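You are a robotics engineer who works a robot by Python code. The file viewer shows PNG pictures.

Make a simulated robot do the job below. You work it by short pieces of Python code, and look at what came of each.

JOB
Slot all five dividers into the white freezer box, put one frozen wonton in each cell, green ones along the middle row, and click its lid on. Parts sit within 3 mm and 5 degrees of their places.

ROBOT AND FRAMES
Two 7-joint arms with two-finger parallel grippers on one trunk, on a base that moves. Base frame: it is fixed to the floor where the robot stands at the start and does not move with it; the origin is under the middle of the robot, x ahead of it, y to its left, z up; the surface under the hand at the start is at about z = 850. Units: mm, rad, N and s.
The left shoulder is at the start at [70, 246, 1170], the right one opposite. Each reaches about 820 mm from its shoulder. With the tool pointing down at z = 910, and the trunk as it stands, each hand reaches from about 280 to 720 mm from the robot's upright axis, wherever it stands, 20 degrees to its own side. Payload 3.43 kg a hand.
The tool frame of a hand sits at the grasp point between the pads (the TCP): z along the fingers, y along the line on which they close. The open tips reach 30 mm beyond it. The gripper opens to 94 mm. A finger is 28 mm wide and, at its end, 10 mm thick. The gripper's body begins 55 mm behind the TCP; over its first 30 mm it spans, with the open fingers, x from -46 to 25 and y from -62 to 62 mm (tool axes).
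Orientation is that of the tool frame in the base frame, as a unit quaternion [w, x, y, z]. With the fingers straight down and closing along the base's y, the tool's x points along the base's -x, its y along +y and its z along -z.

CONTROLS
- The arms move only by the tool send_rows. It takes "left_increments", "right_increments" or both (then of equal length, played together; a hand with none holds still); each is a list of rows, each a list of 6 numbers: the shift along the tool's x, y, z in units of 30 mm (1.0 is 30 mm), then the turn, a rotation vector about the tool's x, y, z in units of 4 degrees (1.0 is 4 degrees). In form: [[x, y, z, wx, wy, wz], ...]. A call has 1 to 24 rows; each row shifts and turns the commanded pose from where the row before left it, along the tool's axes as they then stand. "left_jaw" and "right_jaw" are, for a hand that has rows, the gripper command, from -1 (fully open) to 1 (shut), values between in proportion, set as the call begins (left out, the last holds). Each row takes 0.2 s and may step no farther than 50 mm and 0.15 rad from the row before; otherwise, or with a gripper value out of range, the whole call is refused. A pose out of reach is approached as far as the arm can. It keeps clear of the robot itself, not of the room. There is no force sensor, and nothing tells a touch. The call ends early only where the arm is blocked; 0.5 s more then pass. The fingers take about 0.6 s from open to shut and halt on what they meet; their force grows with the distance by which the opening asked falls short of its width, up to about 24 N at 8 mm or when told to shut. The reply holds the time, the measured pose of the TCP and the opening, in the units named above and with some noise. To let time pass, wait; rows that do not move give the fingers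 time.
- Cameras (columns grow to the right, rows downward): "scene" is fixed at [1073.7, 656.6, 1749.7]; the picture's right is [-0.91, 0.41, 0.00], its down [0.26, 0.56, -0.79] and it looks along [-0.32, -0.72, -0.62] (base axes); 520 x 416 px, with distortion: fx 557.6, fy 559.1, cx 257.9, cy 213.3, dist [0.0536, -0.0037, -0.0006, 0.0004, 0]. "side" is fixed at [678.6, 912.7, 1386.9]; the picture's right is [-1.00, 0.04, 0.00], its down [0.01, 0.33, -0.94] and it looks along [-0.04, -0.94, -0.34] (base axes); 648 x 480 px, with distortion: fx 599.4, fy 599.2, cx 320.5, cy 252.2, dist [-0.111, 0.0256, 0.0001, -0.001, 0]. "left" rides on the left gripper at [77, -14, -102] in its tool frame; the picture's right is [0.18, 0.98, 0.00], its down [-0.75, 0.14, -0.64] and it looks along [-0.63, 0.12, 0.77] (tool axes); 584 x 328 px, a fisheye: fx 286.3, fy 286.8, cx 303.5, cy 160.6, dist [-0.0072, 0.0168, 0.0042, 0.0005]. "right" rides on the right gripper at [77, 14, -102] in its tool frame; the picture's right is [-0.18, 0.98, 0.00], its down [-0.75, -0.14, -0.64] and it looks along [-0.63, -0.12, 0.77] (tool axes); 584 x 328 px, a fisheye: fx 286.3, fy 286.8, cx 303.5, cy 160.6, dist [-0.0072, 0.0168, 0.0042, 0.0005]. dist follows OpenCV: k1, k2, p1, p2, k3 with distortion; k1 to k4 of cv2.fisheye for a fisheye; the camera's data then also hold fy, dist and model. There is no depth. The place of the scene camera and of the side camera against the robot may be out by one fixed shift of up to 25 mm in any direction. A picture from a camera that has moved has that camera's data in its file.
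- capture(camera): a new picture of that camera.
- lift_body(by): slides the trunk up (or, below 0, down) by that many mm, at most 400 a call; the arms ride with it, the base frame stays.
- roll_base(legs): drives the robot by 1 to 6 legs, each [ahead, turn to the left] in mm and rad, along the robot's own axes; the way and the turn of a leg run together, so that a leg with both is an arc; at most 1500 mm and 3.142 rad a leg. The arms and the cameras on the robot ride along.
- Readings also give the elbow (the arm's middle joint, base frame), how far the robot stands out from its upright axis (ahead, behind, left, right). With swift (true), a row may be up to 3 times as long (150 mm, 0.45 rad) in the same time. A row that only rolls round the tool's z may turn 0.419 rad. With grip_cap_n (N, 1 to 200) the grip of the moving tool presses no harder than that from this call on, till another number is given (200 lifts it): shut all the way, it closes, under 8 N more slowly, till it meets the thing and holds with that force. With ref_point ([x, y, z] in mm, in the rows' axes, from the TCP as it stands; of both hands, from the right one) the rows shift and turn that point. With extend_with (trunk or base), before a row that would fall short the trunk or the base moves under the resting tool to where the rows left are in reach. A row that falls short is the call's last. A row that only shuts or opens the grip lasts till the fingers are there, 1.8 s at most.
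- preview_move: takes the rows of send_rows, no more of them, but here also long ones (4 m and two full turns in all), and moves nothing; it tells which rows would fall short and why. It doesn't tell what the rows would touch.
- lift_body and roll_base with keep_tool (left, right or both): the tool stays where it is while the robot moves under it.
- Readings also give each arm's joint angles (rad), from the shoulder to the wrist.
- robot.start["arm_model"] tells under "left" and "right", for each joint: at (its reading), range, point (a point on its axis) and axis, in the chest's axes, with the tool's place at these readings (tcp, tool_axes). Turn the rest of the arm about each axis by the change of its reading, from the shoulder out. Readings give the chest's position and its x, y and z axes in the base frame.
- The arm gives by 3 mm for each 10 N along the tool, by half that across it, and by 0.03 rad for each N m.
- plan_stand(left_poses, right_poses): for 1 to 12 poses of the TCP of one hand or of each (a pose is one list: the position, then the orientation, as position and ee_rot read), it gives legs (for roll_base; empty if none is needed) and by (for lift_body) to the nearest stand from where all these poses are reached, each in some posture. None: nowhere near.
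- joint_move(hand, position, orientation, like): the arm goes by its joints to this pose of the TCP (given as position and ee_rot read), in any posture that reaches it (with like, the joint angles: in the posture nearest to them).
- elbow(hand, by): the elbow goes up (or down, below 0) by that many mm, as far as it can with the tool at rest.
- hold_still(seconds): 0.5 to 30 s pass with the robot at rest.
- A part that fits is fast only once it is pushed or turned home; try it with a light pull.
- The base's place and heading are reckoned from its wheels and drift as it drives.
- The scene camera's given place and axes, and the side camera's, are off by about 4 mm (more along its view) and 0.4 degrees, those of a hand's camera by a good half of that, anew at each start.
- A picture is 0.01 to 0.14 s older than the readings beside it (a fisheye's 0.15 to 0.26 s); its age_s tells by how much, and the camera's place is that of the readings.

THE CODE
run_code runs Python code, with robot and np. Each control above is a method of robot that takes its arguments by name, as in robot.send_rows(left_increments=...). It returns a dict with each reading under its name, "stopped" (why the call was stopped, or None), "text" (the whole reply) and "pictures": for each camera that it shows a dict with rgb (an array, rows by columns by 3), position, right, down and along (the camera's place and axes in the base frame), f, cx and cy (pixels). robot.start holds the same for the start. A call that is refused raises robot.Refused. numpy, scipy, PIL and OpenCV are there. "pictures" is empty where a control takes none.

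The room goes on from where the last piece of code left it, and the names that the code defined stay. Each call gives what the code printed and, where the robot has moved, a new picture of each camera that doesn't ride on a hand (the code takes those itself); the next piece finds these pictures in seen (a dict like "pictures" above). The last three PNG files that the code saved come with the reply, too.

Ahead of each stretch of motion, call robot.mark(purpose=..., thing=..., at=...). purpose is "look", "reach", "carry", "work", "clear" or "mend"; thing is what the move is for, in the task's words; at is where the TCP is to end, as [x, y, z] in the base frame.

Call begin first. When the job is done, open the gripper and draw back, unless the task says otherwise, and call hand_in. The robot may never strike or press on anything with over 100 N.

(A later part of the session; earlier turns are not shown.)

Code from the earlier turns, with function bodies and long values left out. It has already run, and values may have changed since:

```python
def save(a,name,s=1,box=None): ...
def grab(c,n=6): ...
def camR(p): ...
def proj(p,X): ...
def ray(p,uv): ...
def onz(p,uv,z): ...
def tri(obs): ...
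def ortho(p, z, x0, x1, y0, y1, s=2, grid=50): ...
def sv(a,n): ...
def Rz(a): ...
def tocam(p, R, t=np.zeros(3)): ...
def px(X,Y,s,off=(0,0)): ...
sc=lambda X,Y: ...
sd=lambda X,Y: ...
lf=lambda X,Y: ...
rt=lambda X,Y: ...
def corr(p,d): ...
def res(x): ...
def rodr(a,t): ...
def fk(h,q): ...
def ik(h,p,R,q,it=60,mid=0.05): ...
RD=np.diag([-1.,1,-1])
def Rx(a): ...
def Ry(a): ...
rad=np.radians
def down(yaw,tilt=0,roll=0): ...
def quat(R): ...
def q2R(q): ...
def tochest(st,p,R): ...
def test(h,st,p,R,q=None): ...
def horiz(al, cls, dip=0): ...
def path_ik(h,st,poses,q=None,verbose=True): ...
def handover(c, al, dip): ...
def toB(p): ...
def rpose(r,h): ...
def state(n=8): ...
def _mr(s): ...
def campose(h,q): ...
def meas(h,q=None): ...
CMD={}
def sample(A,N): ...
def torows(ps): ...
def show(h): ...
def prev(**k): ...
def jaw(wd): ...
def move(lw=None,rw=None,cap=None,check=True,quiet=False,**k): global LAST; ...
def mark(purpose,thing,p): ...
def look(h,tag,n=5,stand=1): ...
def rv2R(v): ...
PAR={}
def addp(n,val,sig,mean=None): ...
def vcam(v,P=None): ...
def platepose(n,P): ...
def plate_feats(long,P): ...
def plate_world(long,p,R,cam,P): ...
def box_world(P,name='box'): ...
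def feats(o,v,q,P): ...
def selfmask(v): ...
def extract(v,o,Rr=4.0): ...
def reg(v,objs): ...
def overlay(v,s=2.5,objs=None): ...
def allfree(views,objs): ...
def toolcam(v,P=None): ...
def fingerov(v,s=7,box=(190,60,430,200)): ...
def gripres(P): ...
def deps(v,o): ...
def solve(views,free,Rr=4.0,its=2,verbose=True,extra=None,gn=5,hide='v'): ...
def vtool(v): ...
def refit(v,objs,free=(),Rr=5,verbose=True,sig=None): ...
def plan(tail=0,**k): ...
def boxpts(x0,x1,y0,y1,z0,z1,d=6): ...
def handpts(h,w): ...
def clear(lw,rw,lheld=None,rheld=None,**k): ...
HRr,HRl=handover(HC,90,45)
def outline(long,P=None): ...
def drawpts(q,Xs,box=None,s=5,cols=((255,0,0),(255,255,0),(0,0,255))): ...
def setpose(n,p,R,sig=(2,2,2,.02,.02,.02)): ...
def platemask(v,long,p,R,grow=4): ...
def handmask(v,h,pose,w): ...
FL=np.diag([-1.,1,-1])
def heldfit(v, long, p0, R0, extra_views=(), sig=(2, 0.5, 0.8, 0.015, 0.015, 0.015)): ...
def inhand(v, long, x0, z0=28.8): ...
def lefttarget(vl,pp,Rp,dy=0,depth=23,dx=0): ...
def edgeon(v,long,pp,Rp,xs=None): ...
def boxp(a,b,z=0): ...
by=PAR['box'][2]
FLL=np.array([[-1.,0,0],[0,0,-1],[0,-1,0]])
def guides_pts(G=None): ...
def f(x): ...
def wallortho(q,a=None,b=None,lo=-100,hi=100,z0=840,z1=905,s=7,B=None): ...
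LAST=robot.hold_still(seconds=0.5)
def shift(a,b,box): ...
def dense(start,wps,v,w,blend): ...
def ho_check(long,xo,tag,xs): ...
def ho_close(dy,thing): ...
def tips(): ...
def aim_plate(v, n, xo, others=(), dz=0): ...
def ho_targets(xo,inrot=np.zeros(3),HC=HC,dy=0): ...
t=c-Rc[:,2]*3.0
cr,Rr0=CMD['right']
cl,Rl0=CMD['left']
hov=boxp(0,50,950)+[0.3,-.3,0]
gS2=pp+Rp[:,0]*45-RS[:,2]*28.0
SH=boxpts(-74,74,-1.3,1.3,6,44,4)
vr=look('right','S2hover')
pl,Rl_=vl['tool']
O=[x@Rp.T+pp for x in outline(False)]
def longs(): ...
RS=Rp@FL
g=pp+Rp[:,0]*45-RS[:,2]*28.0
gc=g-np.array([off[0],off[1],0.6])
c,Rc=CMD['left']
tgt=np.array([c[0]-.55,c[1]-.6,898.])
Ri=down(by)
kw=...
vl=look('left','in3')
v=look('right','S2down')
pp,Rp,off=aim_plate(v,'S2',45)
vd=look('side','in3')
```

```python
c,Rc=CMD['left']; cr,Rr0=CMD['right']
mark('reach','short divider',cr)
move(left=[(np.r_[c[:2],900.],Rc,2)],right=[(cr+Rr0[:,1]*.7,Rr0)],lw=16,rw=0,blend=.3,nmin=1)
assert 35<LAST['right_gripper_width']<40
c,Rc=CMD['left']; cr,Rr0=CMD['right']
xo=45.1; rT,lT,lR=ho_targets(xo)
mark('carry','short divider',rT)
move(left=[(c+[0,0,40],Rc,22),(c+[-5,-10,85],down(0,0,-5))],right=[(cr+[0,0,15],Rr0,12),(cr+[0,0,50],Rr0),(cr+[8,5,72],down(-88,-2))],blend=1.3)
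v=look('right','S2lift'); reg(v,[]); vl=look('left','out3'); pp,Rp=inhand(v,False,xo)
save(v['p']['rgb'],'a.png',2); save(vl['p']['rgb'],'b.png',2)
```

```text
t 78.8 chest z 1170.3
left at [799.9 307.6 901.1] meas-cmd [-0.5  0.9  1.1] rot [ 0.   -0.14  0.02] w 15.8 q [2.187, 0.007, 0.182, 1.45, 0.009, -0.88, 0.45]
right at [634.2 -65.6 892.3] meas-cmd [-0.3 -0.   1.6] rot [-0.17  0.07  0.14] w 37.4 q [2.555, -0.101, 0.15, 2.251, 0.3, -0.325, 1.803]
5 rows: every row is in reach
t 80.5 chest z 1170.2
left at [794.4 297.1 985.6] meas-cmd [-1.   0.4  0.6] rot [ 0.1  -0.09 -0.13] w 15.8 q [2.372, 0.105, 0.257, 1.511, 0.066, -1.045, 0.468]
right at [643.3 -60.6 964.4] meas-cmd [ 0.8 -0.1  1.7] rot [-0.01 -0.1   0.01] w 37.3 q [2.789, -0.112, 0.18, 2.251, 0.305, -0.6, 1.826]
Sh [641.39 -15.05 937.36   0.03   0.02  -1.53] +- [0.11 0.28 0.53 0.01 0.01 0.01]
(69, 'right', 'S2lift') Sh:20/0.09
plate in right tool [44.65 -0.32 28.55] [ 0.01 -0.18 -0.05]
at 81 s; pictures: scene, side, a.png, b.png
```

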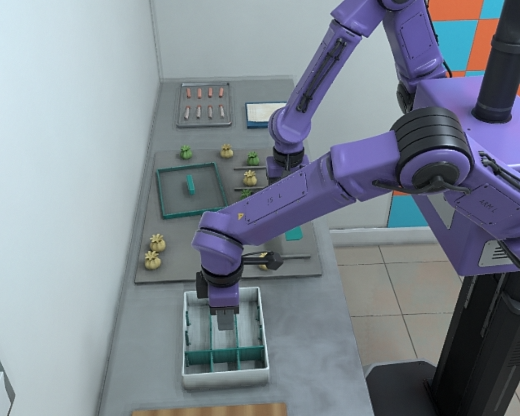

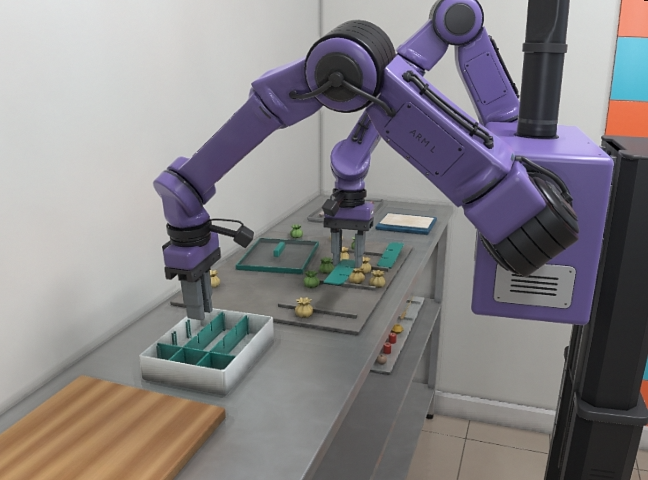

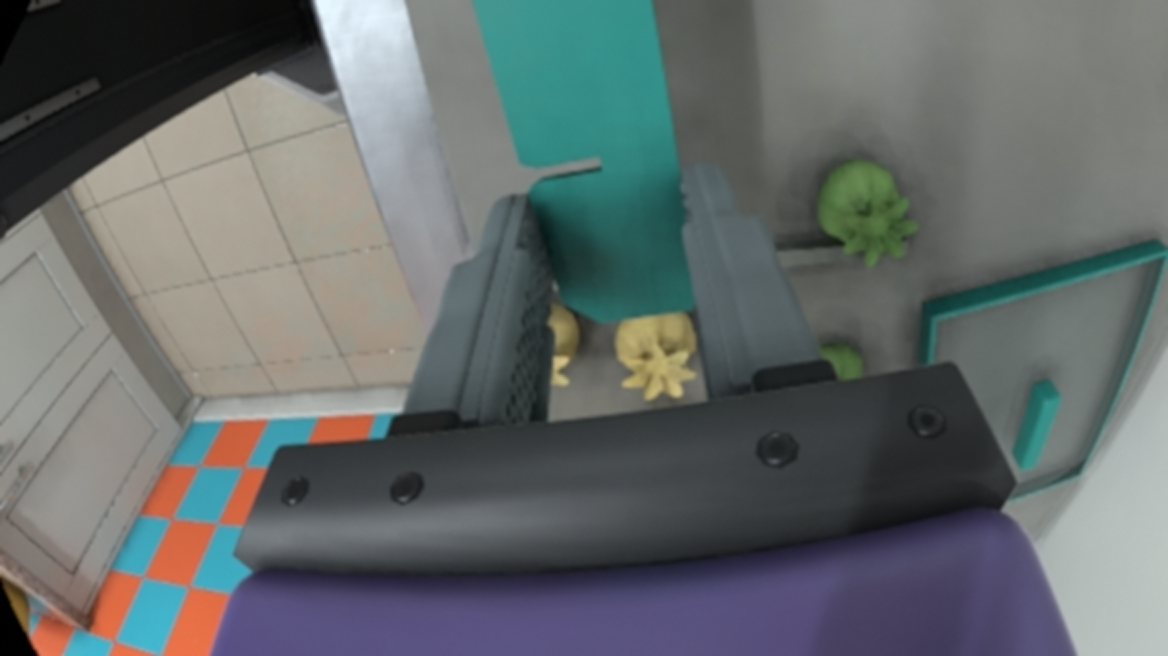

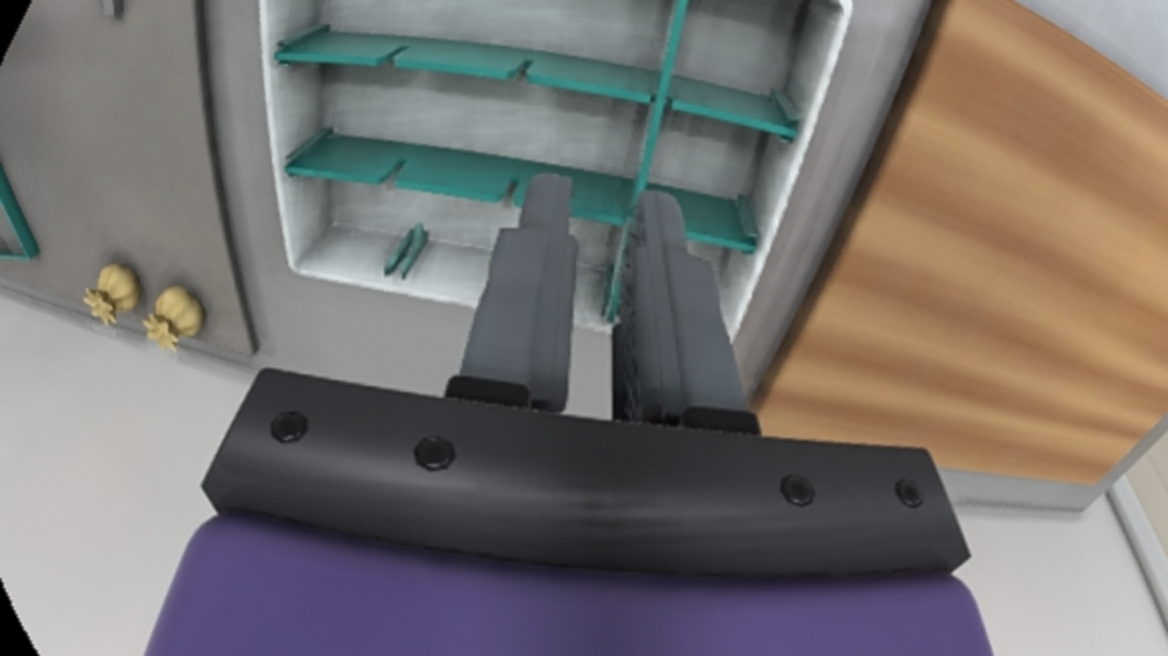

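```python
xo=44.7; rT,lT,lR=ho_targets(xo,[0,-.18,-.05],dy=-1.2); lT=lT-lR[:,2]*3.5
RH=boxpts(xo-74,xo+74,-19,19,27.5,30,4)
kw=dict(right=[([715,10,1000],down(-42,0,18)),(rT,HRr),(rT,HRr,None,3)],left=[([760,225,1040],down(0,0,-25),None,6),(lT-lR[:,2]*62,lR,None,6),(lT,lR,22)],w=0.149,blend=1.6,tail=3)
clear(28,38,rheld=RH,**kw)
move(lw=28,**kw)
vl,vr=ho_check(False,xo,'ho4',np.arange(-55,25,3.))
```

```text
gap [215, 210, 195, 180, 168, 158, 149, 135, 117, 95, 73, 54, 36, 24, 15, 11, 10, 10, 10, 10, 10]
Lz [953, 955, 962, 970, 977, 985, 994, 1001, 1006, 1009, 1013, 1017, 1020, 1023, 1014, 999, 986, 982, 982, 982, 982]
Rz [932, 933, 937, 942, 947, 952, 957, 962, 964, 966, 968, 971, 974, 977, 978, 978, 978, 978, 978, 978, 978]
umax [843, 842, 837, 831, 825, 820, 814, 809, 804, 800, 803, 810, 818, 825, 828, 828, 828, 828, 828, 828, 828]
20 rows: every row is in reach
t 85.3 chest z 1170.7
left at [ 735.2  102.3 1019.8] meas-cmd [ 0.2  0.1 -0.9] rot [-0.09  0.01  0.16] w 27.8 q [2.262, 0.333, 0.672, 1.747, 0.316, -0.682, 0.215]
right at [ 778.8   64.1 1021.7] meas-cmd [-0.9 -0.5  1.3] rot [ 0.07 -0.11  0.04] w 37.3 q [2.131, 0.618, 0.803, 1.703, -0.103, -0.768, 0.515]
Sh [ 734.14   84.42 1001.24    0.79   -0.      0.  ] +- [1.27 0.51 0.8  0.01 0.02 0.01]
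(72, 'right', 'ho4') Sh:11/0.06
plate in right tool [44.66 -0.05 28.75] [-0.05  0.09 -0.14]
plate in left tool [ 1.14  0.53 25.72] [-0.21 -0.09 -0.02]
side 1 27 0.3 [0.3  0.3  0.3  0.25 0.3  0.35 0.3  0.35 0.25]
side -1 27 3.5 [3.45 0.25 0.3  0.25 3.55 3.55 0.3  3.65 3.6 ]
y by left camera 2.42871654602517
at 85 s; pictures: scene, side, a.png, b.png
```

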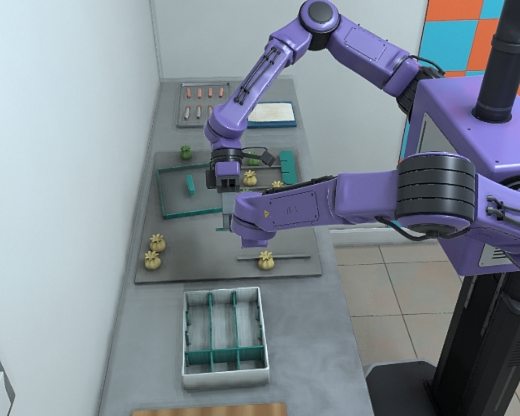

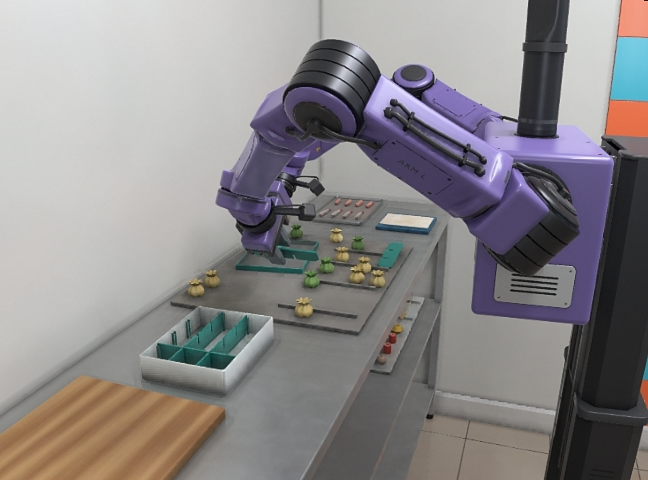

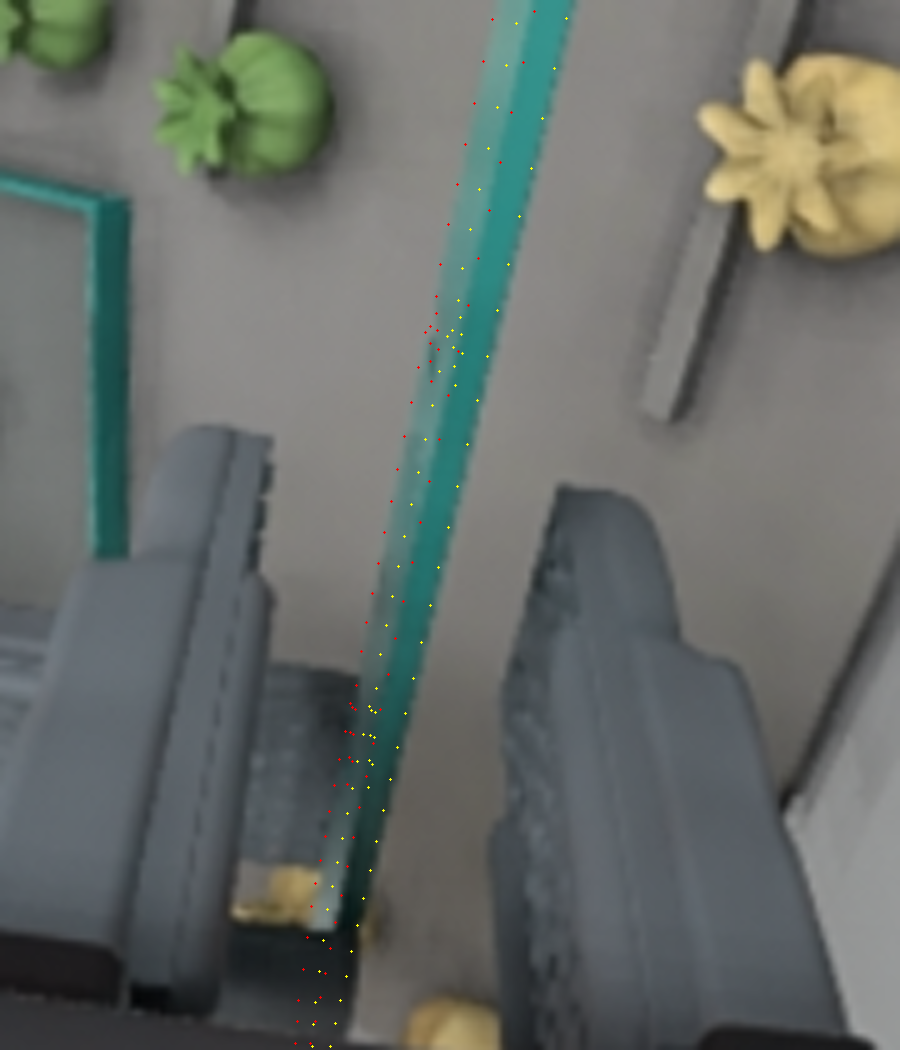

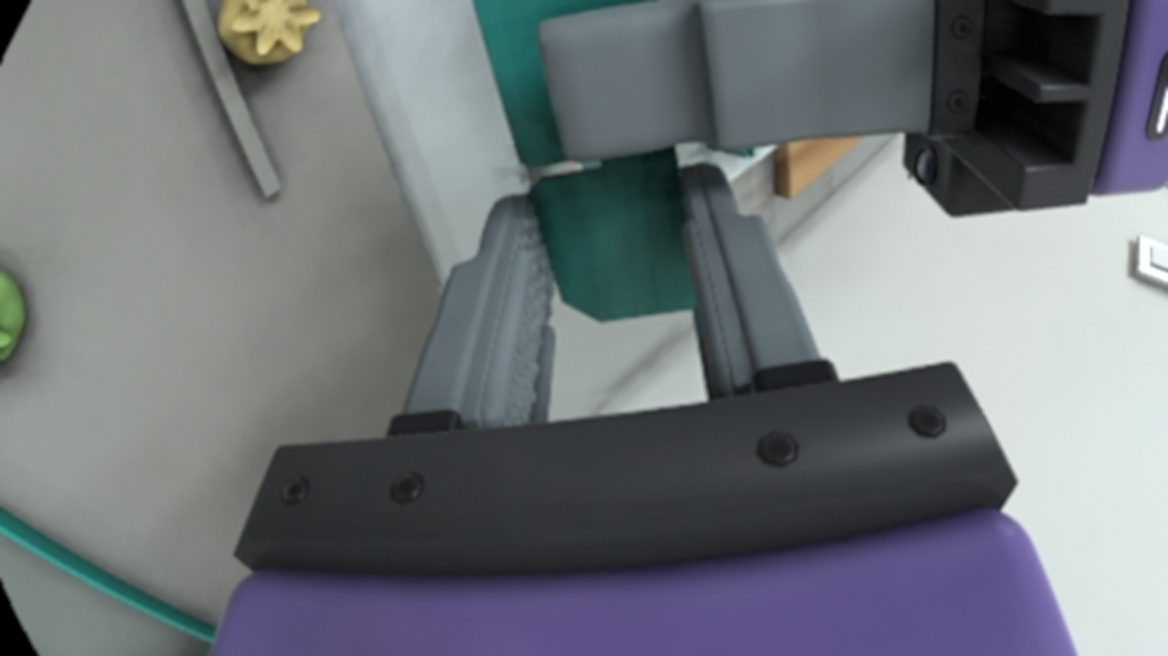

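```python
ho_close(0.8,'short divider')
cr,Rr0=CMD['right']; cl,Rl0=CMD['left']
PAR['box'][:3]=[801.6,257.1,1.02]
hov=boxp(0,0,950.5)+[0.3,-.3,0]
pp,Rp=platepose('S3',PAR); RS=Rp@FL; gS3=pp-Rp[:,0]*45-RS[:,2]*26.5; print(gS3)
kw=dict(right=[(cr-Rr0[:,2]*40,Rr0,22),([700,-190,1030],down(45,0,15)),(gS3-RS[:,2]*60+[.5,.7,0],RS)],
        left=[(cl,Rl0,None,1.0),([755,160,1030],down(0,0,-33)),([795,240,990],down(by,0,-4)),(hov+[0,0,10],down(by)),(hov,down(by),5)],w=0.149,blend=1.2,tail=3)
clear(3,54,lheld=SH,**kw)
mark('carry','short divider',hov)
move(**kw)
vl=look('left','hov4'); vr=look('right','S3hover'); vd=look('side','hov4'); reg(vl,['box']); reg(vd,[])
pl,Rl_=vl['tool']; pp=pl+Rl_@[0.7,0,25.8]; Rp=Rl_@FLL
O=[x@Rp.T+pp for x in outline(False)]
sv(drawpts(vcam(vl),[np.vstack([tips(),longs()]),np.vstack(O)],(110,0,460,210),4.2),'a.png'); save(vr['p']['rgb'],'b.png',2.5); sv(drawpts(vcam(vd),O,(145,270,265,360),9),'c.png')
```

```text
t 86.0 chest z 1170.7
left at [ 736.1  102.3 1020.2] meas-cmd [ 1.1 -0.4  0.1] rot [0.14 0.19 0.23] w 1.8 q [2.264, 0.332, 0.668, 1.745, 0.316, -0.684, 0.218]
t 86.6 chest z 1170.7
right at [ 778.5   64.2 1021.5] meas-cmd [-1.2 -0.4  1.1] rot [-0.03 -0.19 -0.05] w 54.5 q [2.135, 0.616, 0.801, 1.705, -0.105, -0.764, 0.518]
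[ 607.2  -377.68  899.54]
gap [6, 8, 15, 37, 90, 145, 196, 232, 272, 316, 364, 412, 456, 488, 510, 519, 519, 519, 519]
Lz [988, 988, 988, 989, 991, 988, 979, 970, 961, 952, 939, 922, 913, 910, 907, 906, 906, 906, 906]
Rz [972, 978, 993, 999, 997, 995, 993, 992, 991, 988, 978, 967, 955, 944, 933, 928, 928, 928, 928]
umax [828, 828, 828, 831, 835, 837, 839, 847, 855, 863, 870, 874, 876, 876, 876, 876, 876, 876, 876]
18 rows: every row is in reach
t 90.5 chest z 1169.7
left at [802.1 257.7 951.2] meas-cmd [0.2 0.9 0.7] rot [ 0.14  0.07 -0.  ] w 1.8 q [2.285, -0.08, 0.237, 1.431, 0.101, -1.014, 0.553]
right at [ 605.9 -370.1  961.1] meas-cmd [-1.8  1.2  1.8] rot [ 0.02 -0.01  0.04] w 54.5 q [2.522, 2.08, 0.785, 2.187, -1.005, -2.457, -0.34]
at 91 s; pictures: scene, side, a.png, b.png, c.png
```

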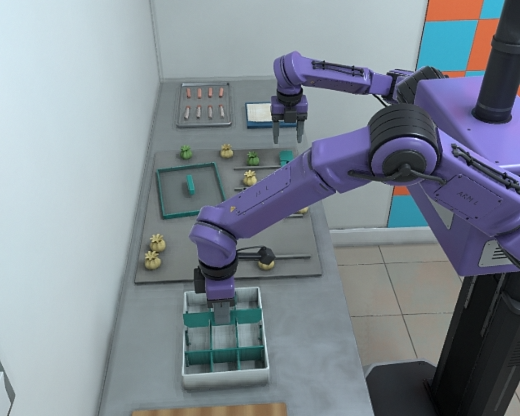

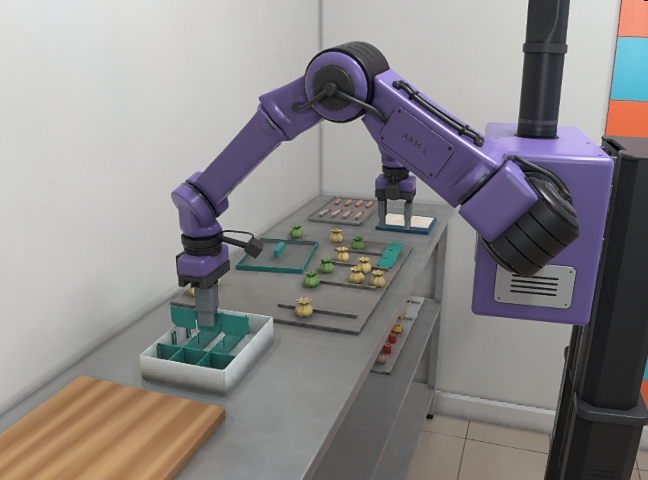

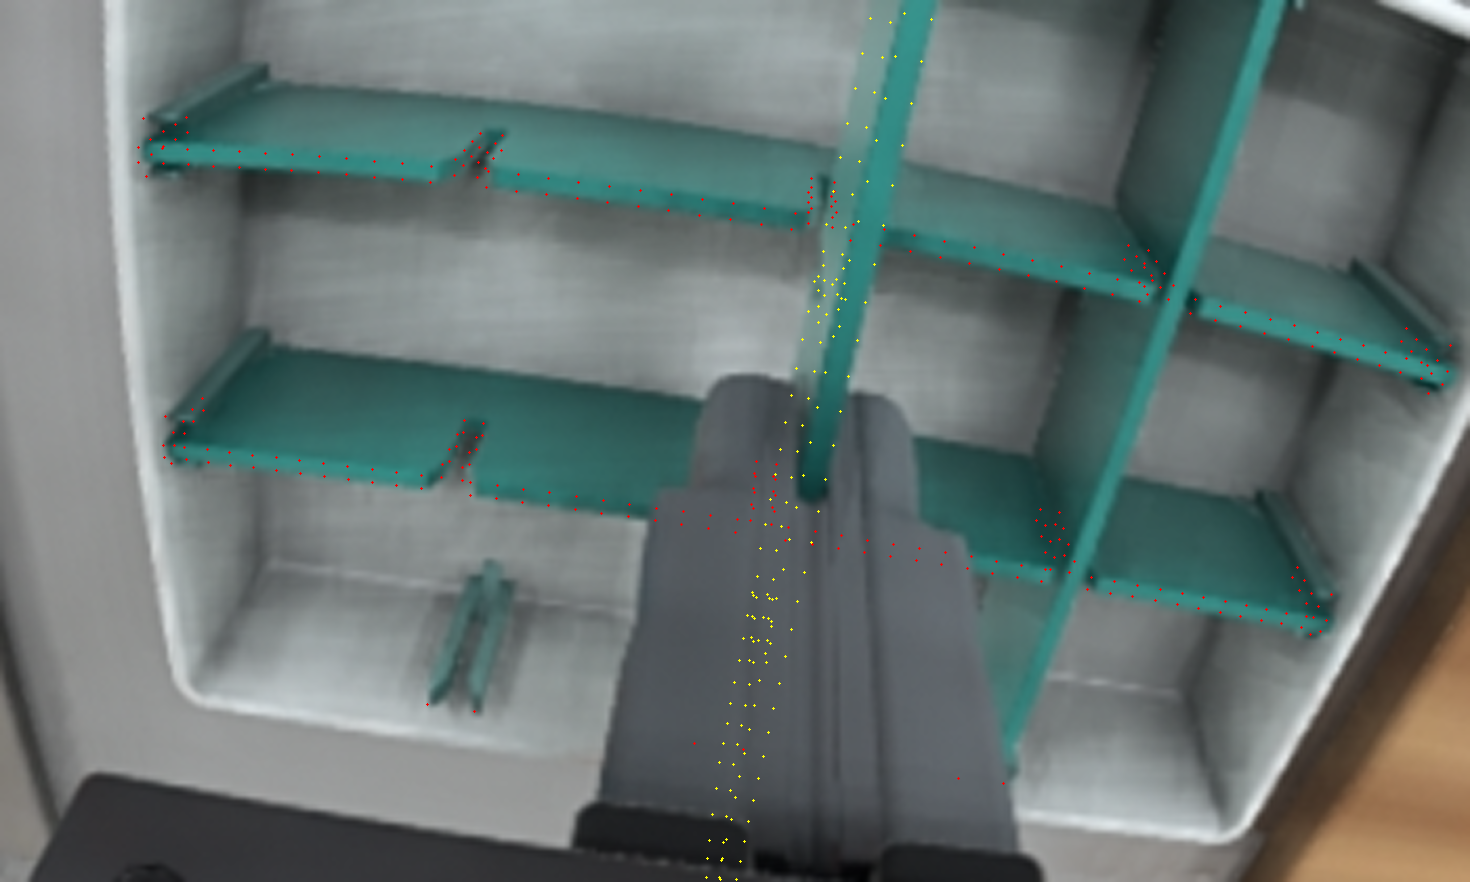

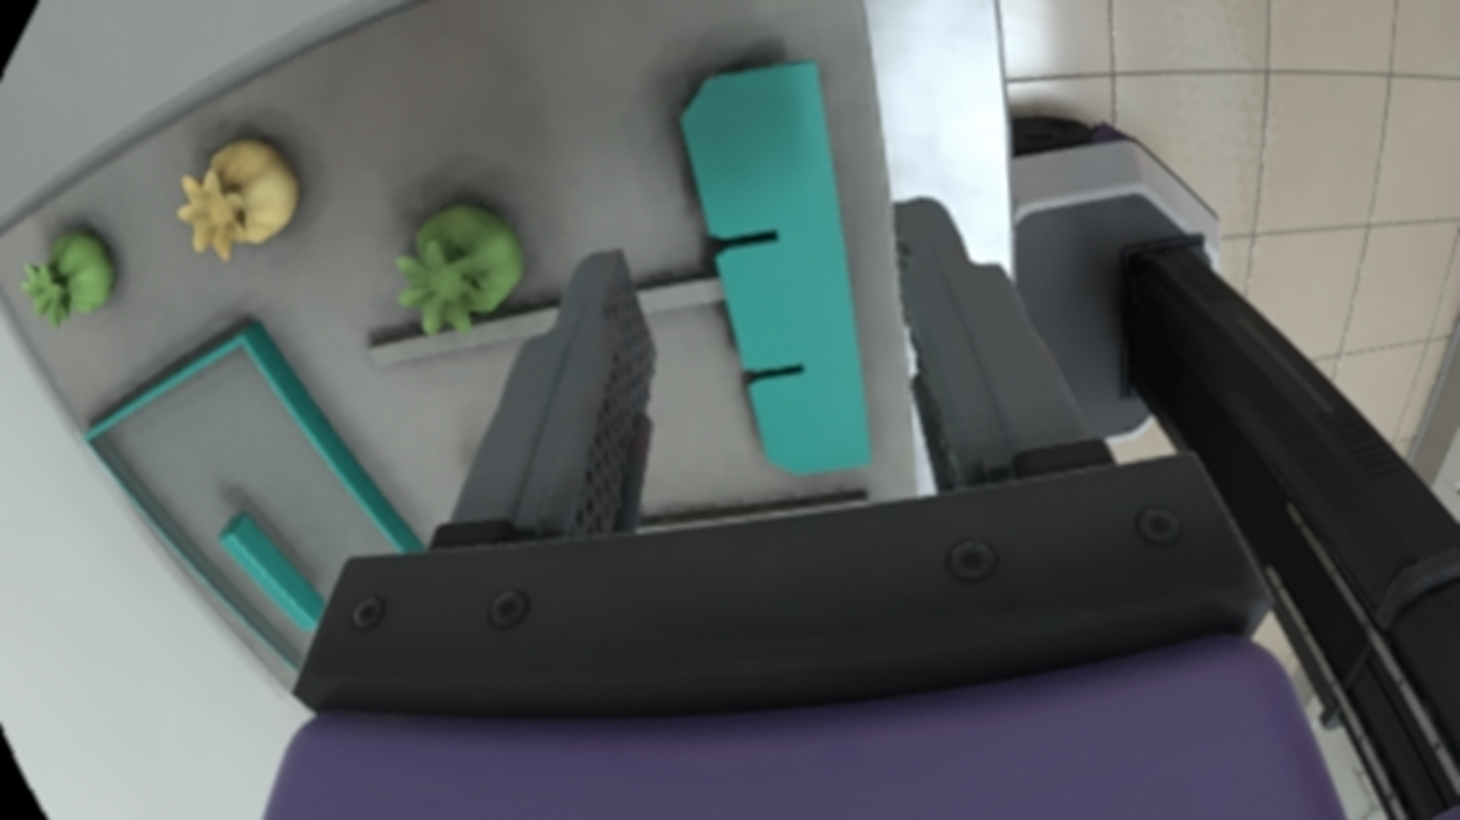

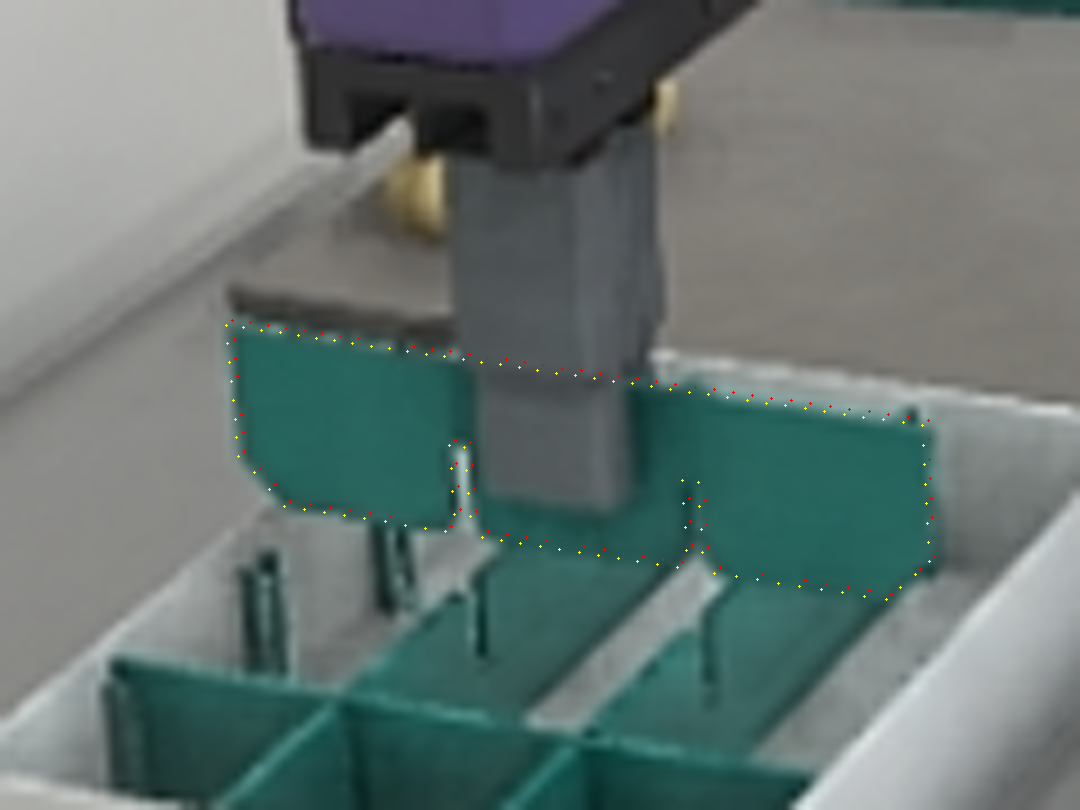

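```python
pp,Rp,off=aim_plate(vr,'S3',-45); RS=Rp@FL; g=pp-Rp[:,0]*45-RS[:,2]*26.5; print(pp,off,g)
gc=g-off
c,Rc=CMD['left']; tgt=np.array([c[0]+.3,c[1]-.1,898.6]); Ri=down(by)
kw=dict(left=[(np.r_[tgt[:2],944],Ri,5),(tgt+[0,0,8],Ri,8),(tgt,Ri,5)],right=[(gc-RS[:,2]*12,RS),(gc,RS,6)],blend=1.0,tail=2)
mark('work','short divider',tgt)
move(**kw)
vl=look('left','in4'); refit(vl,['box'],sig=[1.5,1.5,1.5,.1,.1,.15])
v=look('right','S3down'); pp,Rp,off=aim_plate(v,'S3',45); print('tcp in plate',Rp.T@(vtool(v)[0]-pp))
vd=look('side','in4')
save(vl['p']['rgb'],'a.png',2); sv(overlay(v,2),'b.png'); save(vd['p']['rgb'],'c.png',6,(130,270,290,400))
```

```text
v74 [ 0.01  0.01 -0.23  0.01  0.   -0.  ] +- [0.7  0.7  0.54 0.07 0.07 0.07]
S3t [ 606.68 -335.96   89.21    7.74    5.85] +- [0.71 0.73 0.14 0.5  0.26]
(74, 'right', 'S3hover') S3t:52/0.10
true-cmd [-1.82  1.18  1.6 ] [ 0.03 -0.01  0.04]
[ 606.68 -335.96  869.02] [-1.82  1.18  1.6 ] [ 606.1  -378.02  899.97]
11 rows: every row is in reach
t 93.5 chest z 1169.4
left at [802.3 257.3 902.5] meas-cmd [0.1 0.6 3.9] rot [ 0.08  0.21 -0.06] w 1.8 q [2.173, -0.099, 0.215, 1.396, 0.072, -0.922, 0.525]
right at [ 608.5 -378.8  901.3] meas-cmd [0.6 0.4 3. ] rot [-0.12  0.04  0.06] w 54.5 q [2.55, 2.173, 0.632, 2.131, -1.3, -2.276, -0.539]
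v76 [ 2.22 -0.25 -0.48 -0.   -0.02  0.03] +- [0.19 0.2  0.1  0.1  0.08 0.1 ]
(76, 'left', 'in4') box:34/0.07
true-cmd [2.31 0.3  3.45] [ 0.07  0.19 -0.02]
v77 [-0.02  0.01 -0.7  -0.01  0.    0.  ] +- [0.7  0.7  0.52 0.07 0.07 0.07]
S3t [ 609.34 -336.41   89.27    8.09    5.49] +- [0.71 0.73 0.19 0.49 0.36]
(77, 'right', 'S3down') S3t:31/0.13
true-cmd [0.6  0.46 2.27] [-0.12  0.04  0.06]
tcp in plate [-45.14   0.28  27.08]
at 93 s; pictures: scene, side, a.png, b.png, c.png
```

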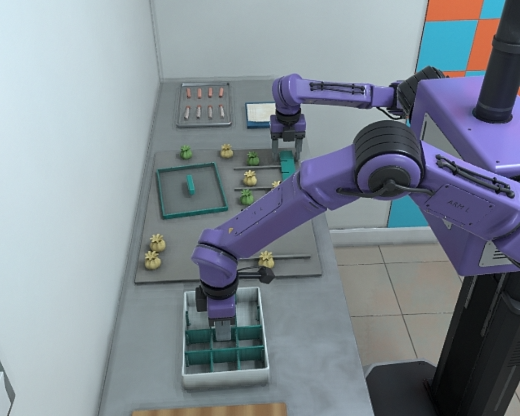

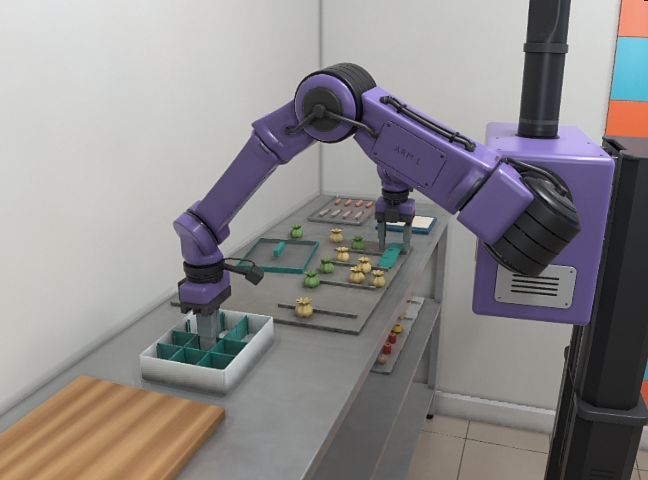

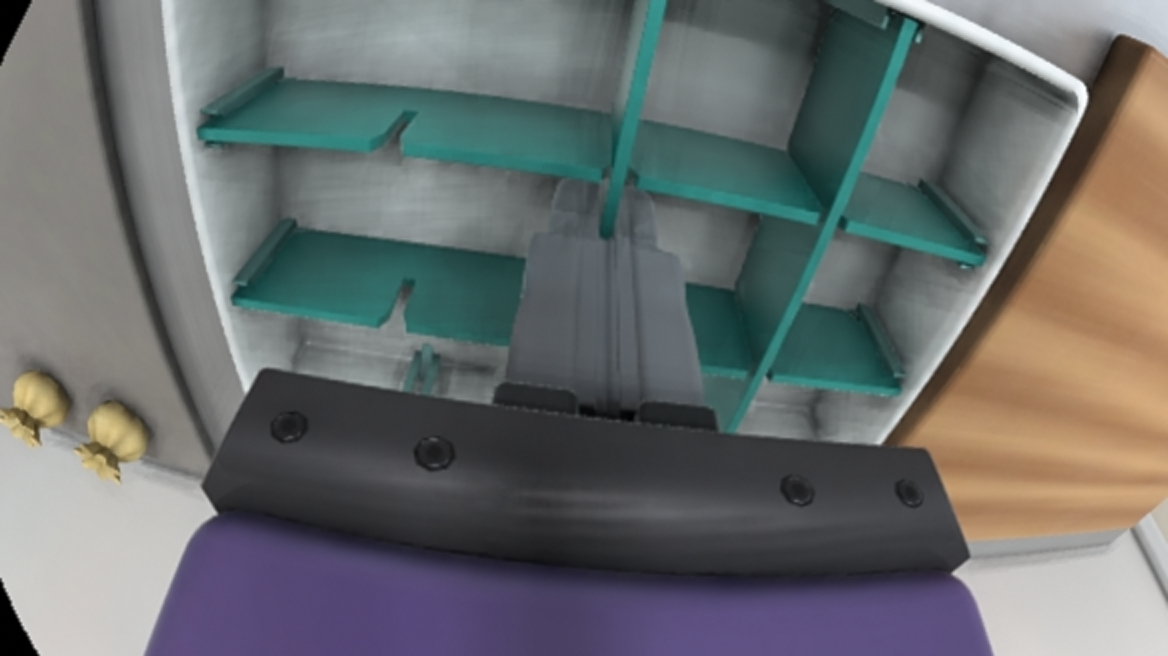

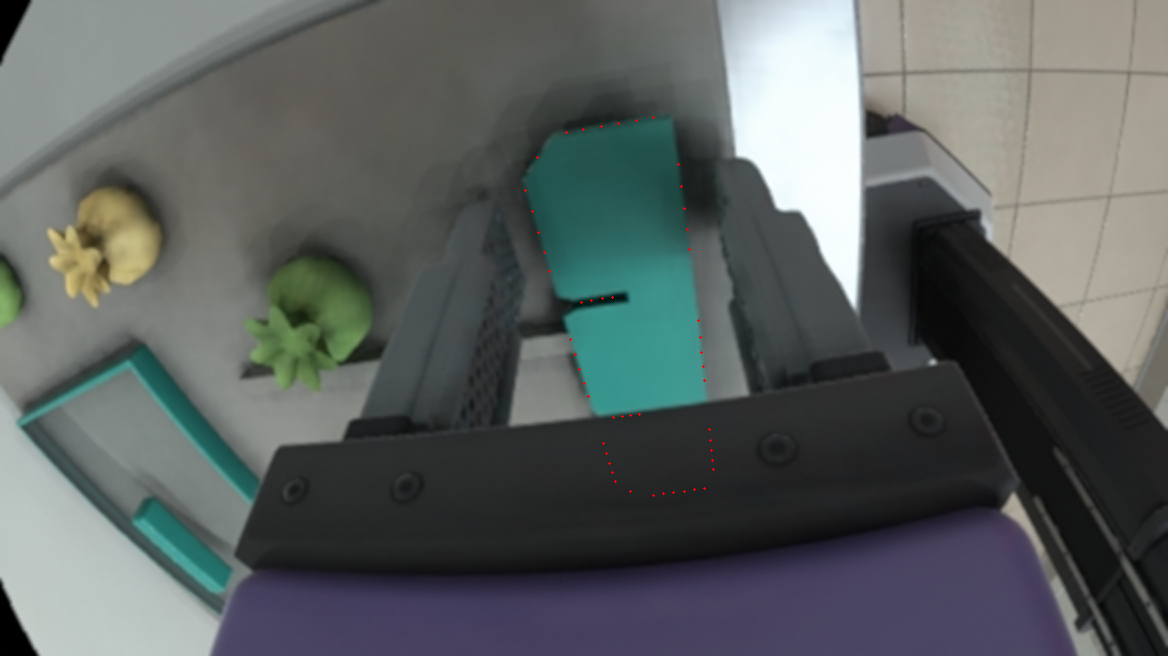

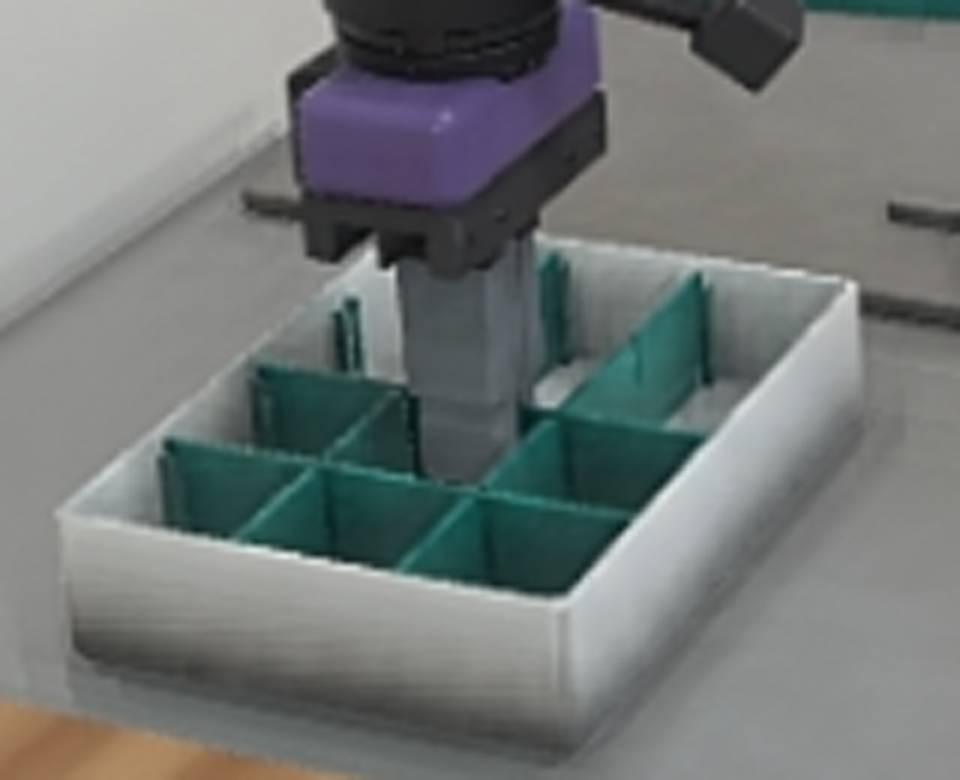

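```python
c,Rc=CMD['left']; cr,Rr0=CMD['right']
mark('reach','short divider',cr)
move(left=[(np.r_[c[:2],900.5],Rc,2)],right=[(cr+Rr0[:,2]*.3,Rr0)],lw=16,rw=0,blend=.3,nmin=1)
assert 35<LAST['right_gripper_width']<40
c,Rc=CMD['left']; cr,Rr0=CMD['right']
xo=-45.1; rT,lT,lR=ho_targets(xo)
mark('carry','short divider',rT)
move(left=[(c+[0,0,40],Rc,22),(c+[-5,-5,85],down(0,0,-5))],right=[(cr+[0,0,15],Rr0,12),(cr+[0,0,50],Rr0),(cr+[10,12,75],down(82,-2))],blend=1.3)
v=look('right','S3lift'); reg(v,[]); vl=look('left','out4'); pp,Rp=inhand(v,False,xo,26.8)
save(v['p']['rgb'],'a.png',2); save(vl['p']['rgb'],'b.png',2)
```

```text
t 94.9 chest z 1170.8
left at [802.  257.1 899.4] meas-cmd [-0.2  0.4 -1.1] rot [ 0.17  0.29 -0.04] w 16.1 q [2.169, -0.101, 0.213, 1.4, 0.068, -0.915, 0.525]
right at [ 608.8 -379.7  899.6] meas-cmd [ 0.9 -0.4  1.5] rot [-0.05  0.03  0.1 ] w 37.1 q [2.55, 2.175, 0.632, 2.129, -1.304, -2.271, -0.545]
5 rows: every row is in reach
t 96.4 chest z 1170.6
left at [797.8 250.7 984.6] meas-cmd [ 0.6 -1.  -0.9] rot [0.12 0.03 0.14] w 16.1 q [2.358, -0.005, 0.279, 1.473, 0.143, -1.049, 0.511]
right at [ 616.8 -366.7  975.1] meas-cmd [-1.1  0.5  2. ] rot [ 0.09 -0.2  -0.01] w 37.1 q [2.456, 1.991, 0.853, 2.135, -0.942, -2.353, -0.265]
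Sh [ 622.94 -321.79  947.93   -0.02    0.02    1.43] +- [0.28 0.59 0.69 0.01 0.01 0.01]
(79, 'right', 'S3lift') Sh:16/0.25
plate in right tool [-46.24   0.25  25.64] [ 0.07 -0.49 -0.19]
at 96 s; pictures: scene, side, a.png, b.png
```

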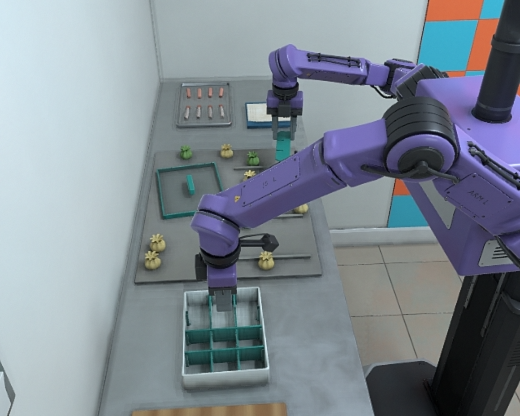

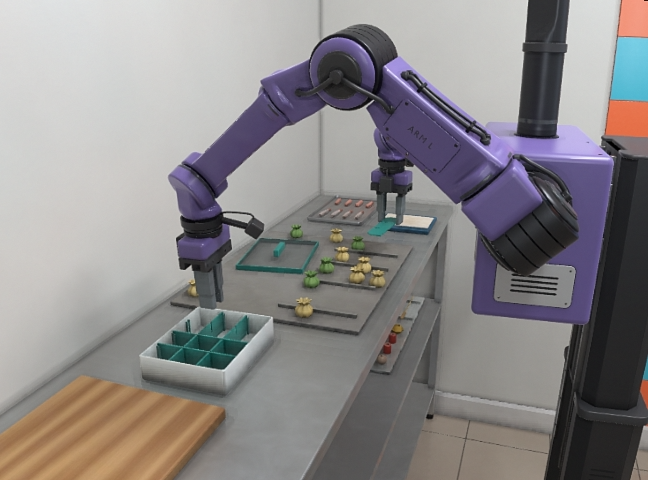

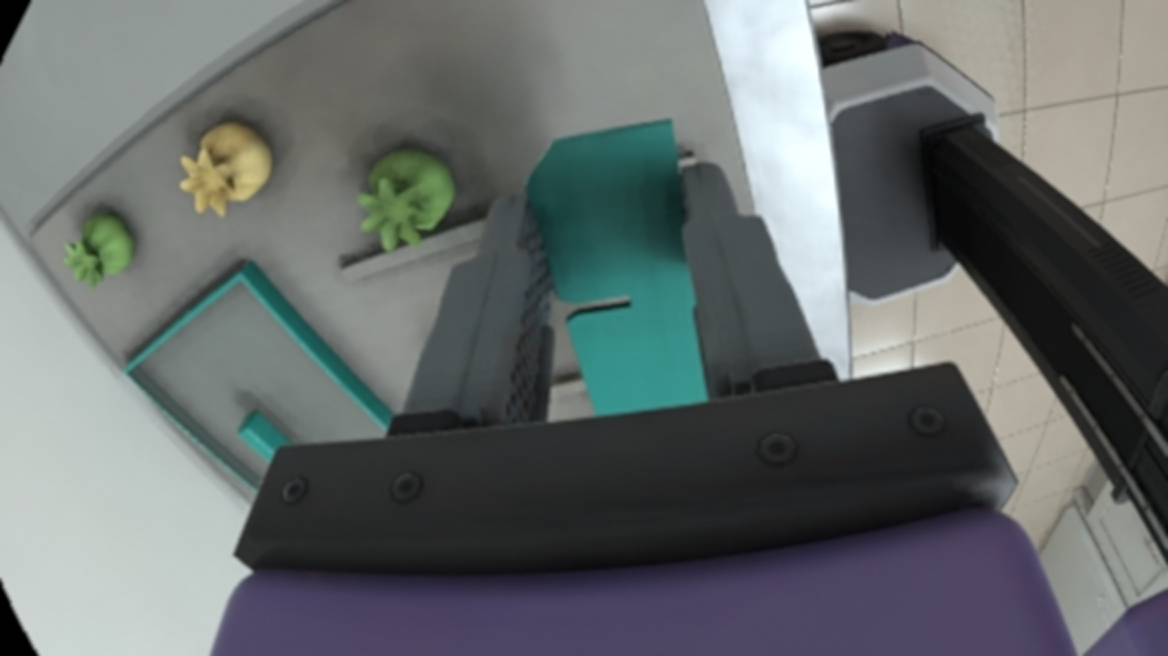

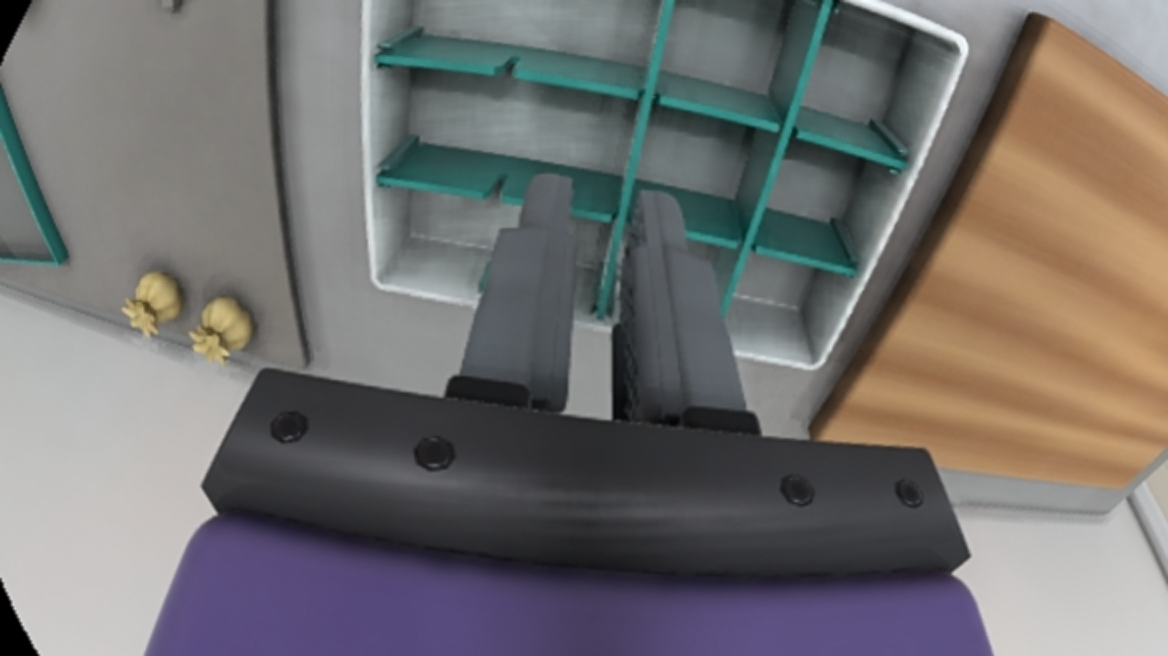

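```python
xo=-46.1; rT,lT,lR=ho_targets(xo,[0,-.49,-.19],dy=-.5); lT=lT-lR[:,2]*3.5; rT=rT+HRr[:,2]*2.8
RH=boxpts(xo-74,xo+74,-19,19,24.5,27.5,4)
kw=dict(right=[([670,-140,1010],down(40,0,18)),(rT,HRr),(rT,HRr,None,3)],left=[([760,215,1040],down(0,0,-25),None,6),(lT-lR[:,2]*62,lR,None,6),(lT,lR,22)],w=0.149,blend=1.6,tail=3)
clear(28,38,rheld=RH,**kw)
move(lw=28,**kw)
_inh=inhand
inhand=lambda v,long,x0,z0=26.0:_inh(v,long,x0,z0)
vl,vr=ho_check(False,xo,'ho5',np.arange(-18,50,3.))
```

```text
gap [473, 462, 428, 386, 344, 300, 259, 222, 185, 149, 117, 90, 60, 30, 16, 11, 11, 11, 11, 11, 11]
Lz [953, 956, 962, 970, 978, 986, 994, 1001, 1005, 1009, 1012, 1016, 1020, 1022, 1014, 999, 986, 981, 981, 981, 981]
Rz [941, 944, 948, 953, 958, 962, 967, 971, 972, 972, 972, 973, 974, 976, 976, 976, 976, 976, 976, 976, 976]
umax [845, 843, 838, 832, 826, 820, 814, 809, 804, 800, 796, 801, 806, 808, 809, 809, 809, 809, 809, 809, 809]
20 rows: every row is in reach
t 101.3 chest z 1171.9
left at [ 736.2  103.5 1020.9] meas-cmd [1.3 0.8 0.8] rot [0.16 0.14 0.01] w 28.1 q [2.276, 0.321, 0.651, 1.751, 0.353, -0.684, 0.185]
right at [ 689.1   66.1 1019.1] meas-cmd [ 0.2 -0.5  0.7] rot [ 0.11 -0.22  0.28] w 37.1 q [2.129, 0.843, 0.906, 2.08, -0.578, -0.641, 0.876]
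Sh [ 735.17   84.75 1001.74    0.79   -0.01    0.  ] +- [0.63 0.41 0.61 0.01 0.02 0.01]
(82, 'right', 'ho5') Sh:14/0.15
plate in right tool [-46.09   0.57  25.38] [ 0.05 -0.5  -0.  ]
plate in left tool [ 1.07  0.23 26.78] [ 0.11 -0.26  0.31]
side 1 21 -0.5 [-0.3  -0.35 -0.45 -0.6  -0.5  -0.6  -0.7 ]
side -1 20 3.0 [ 3.2   3.    2.95  2.95  3.15 -1.25 -1.45]
y by left camera 1.4833424879066042
at 101 s; pictures: scene, side, a.png, b.png
```

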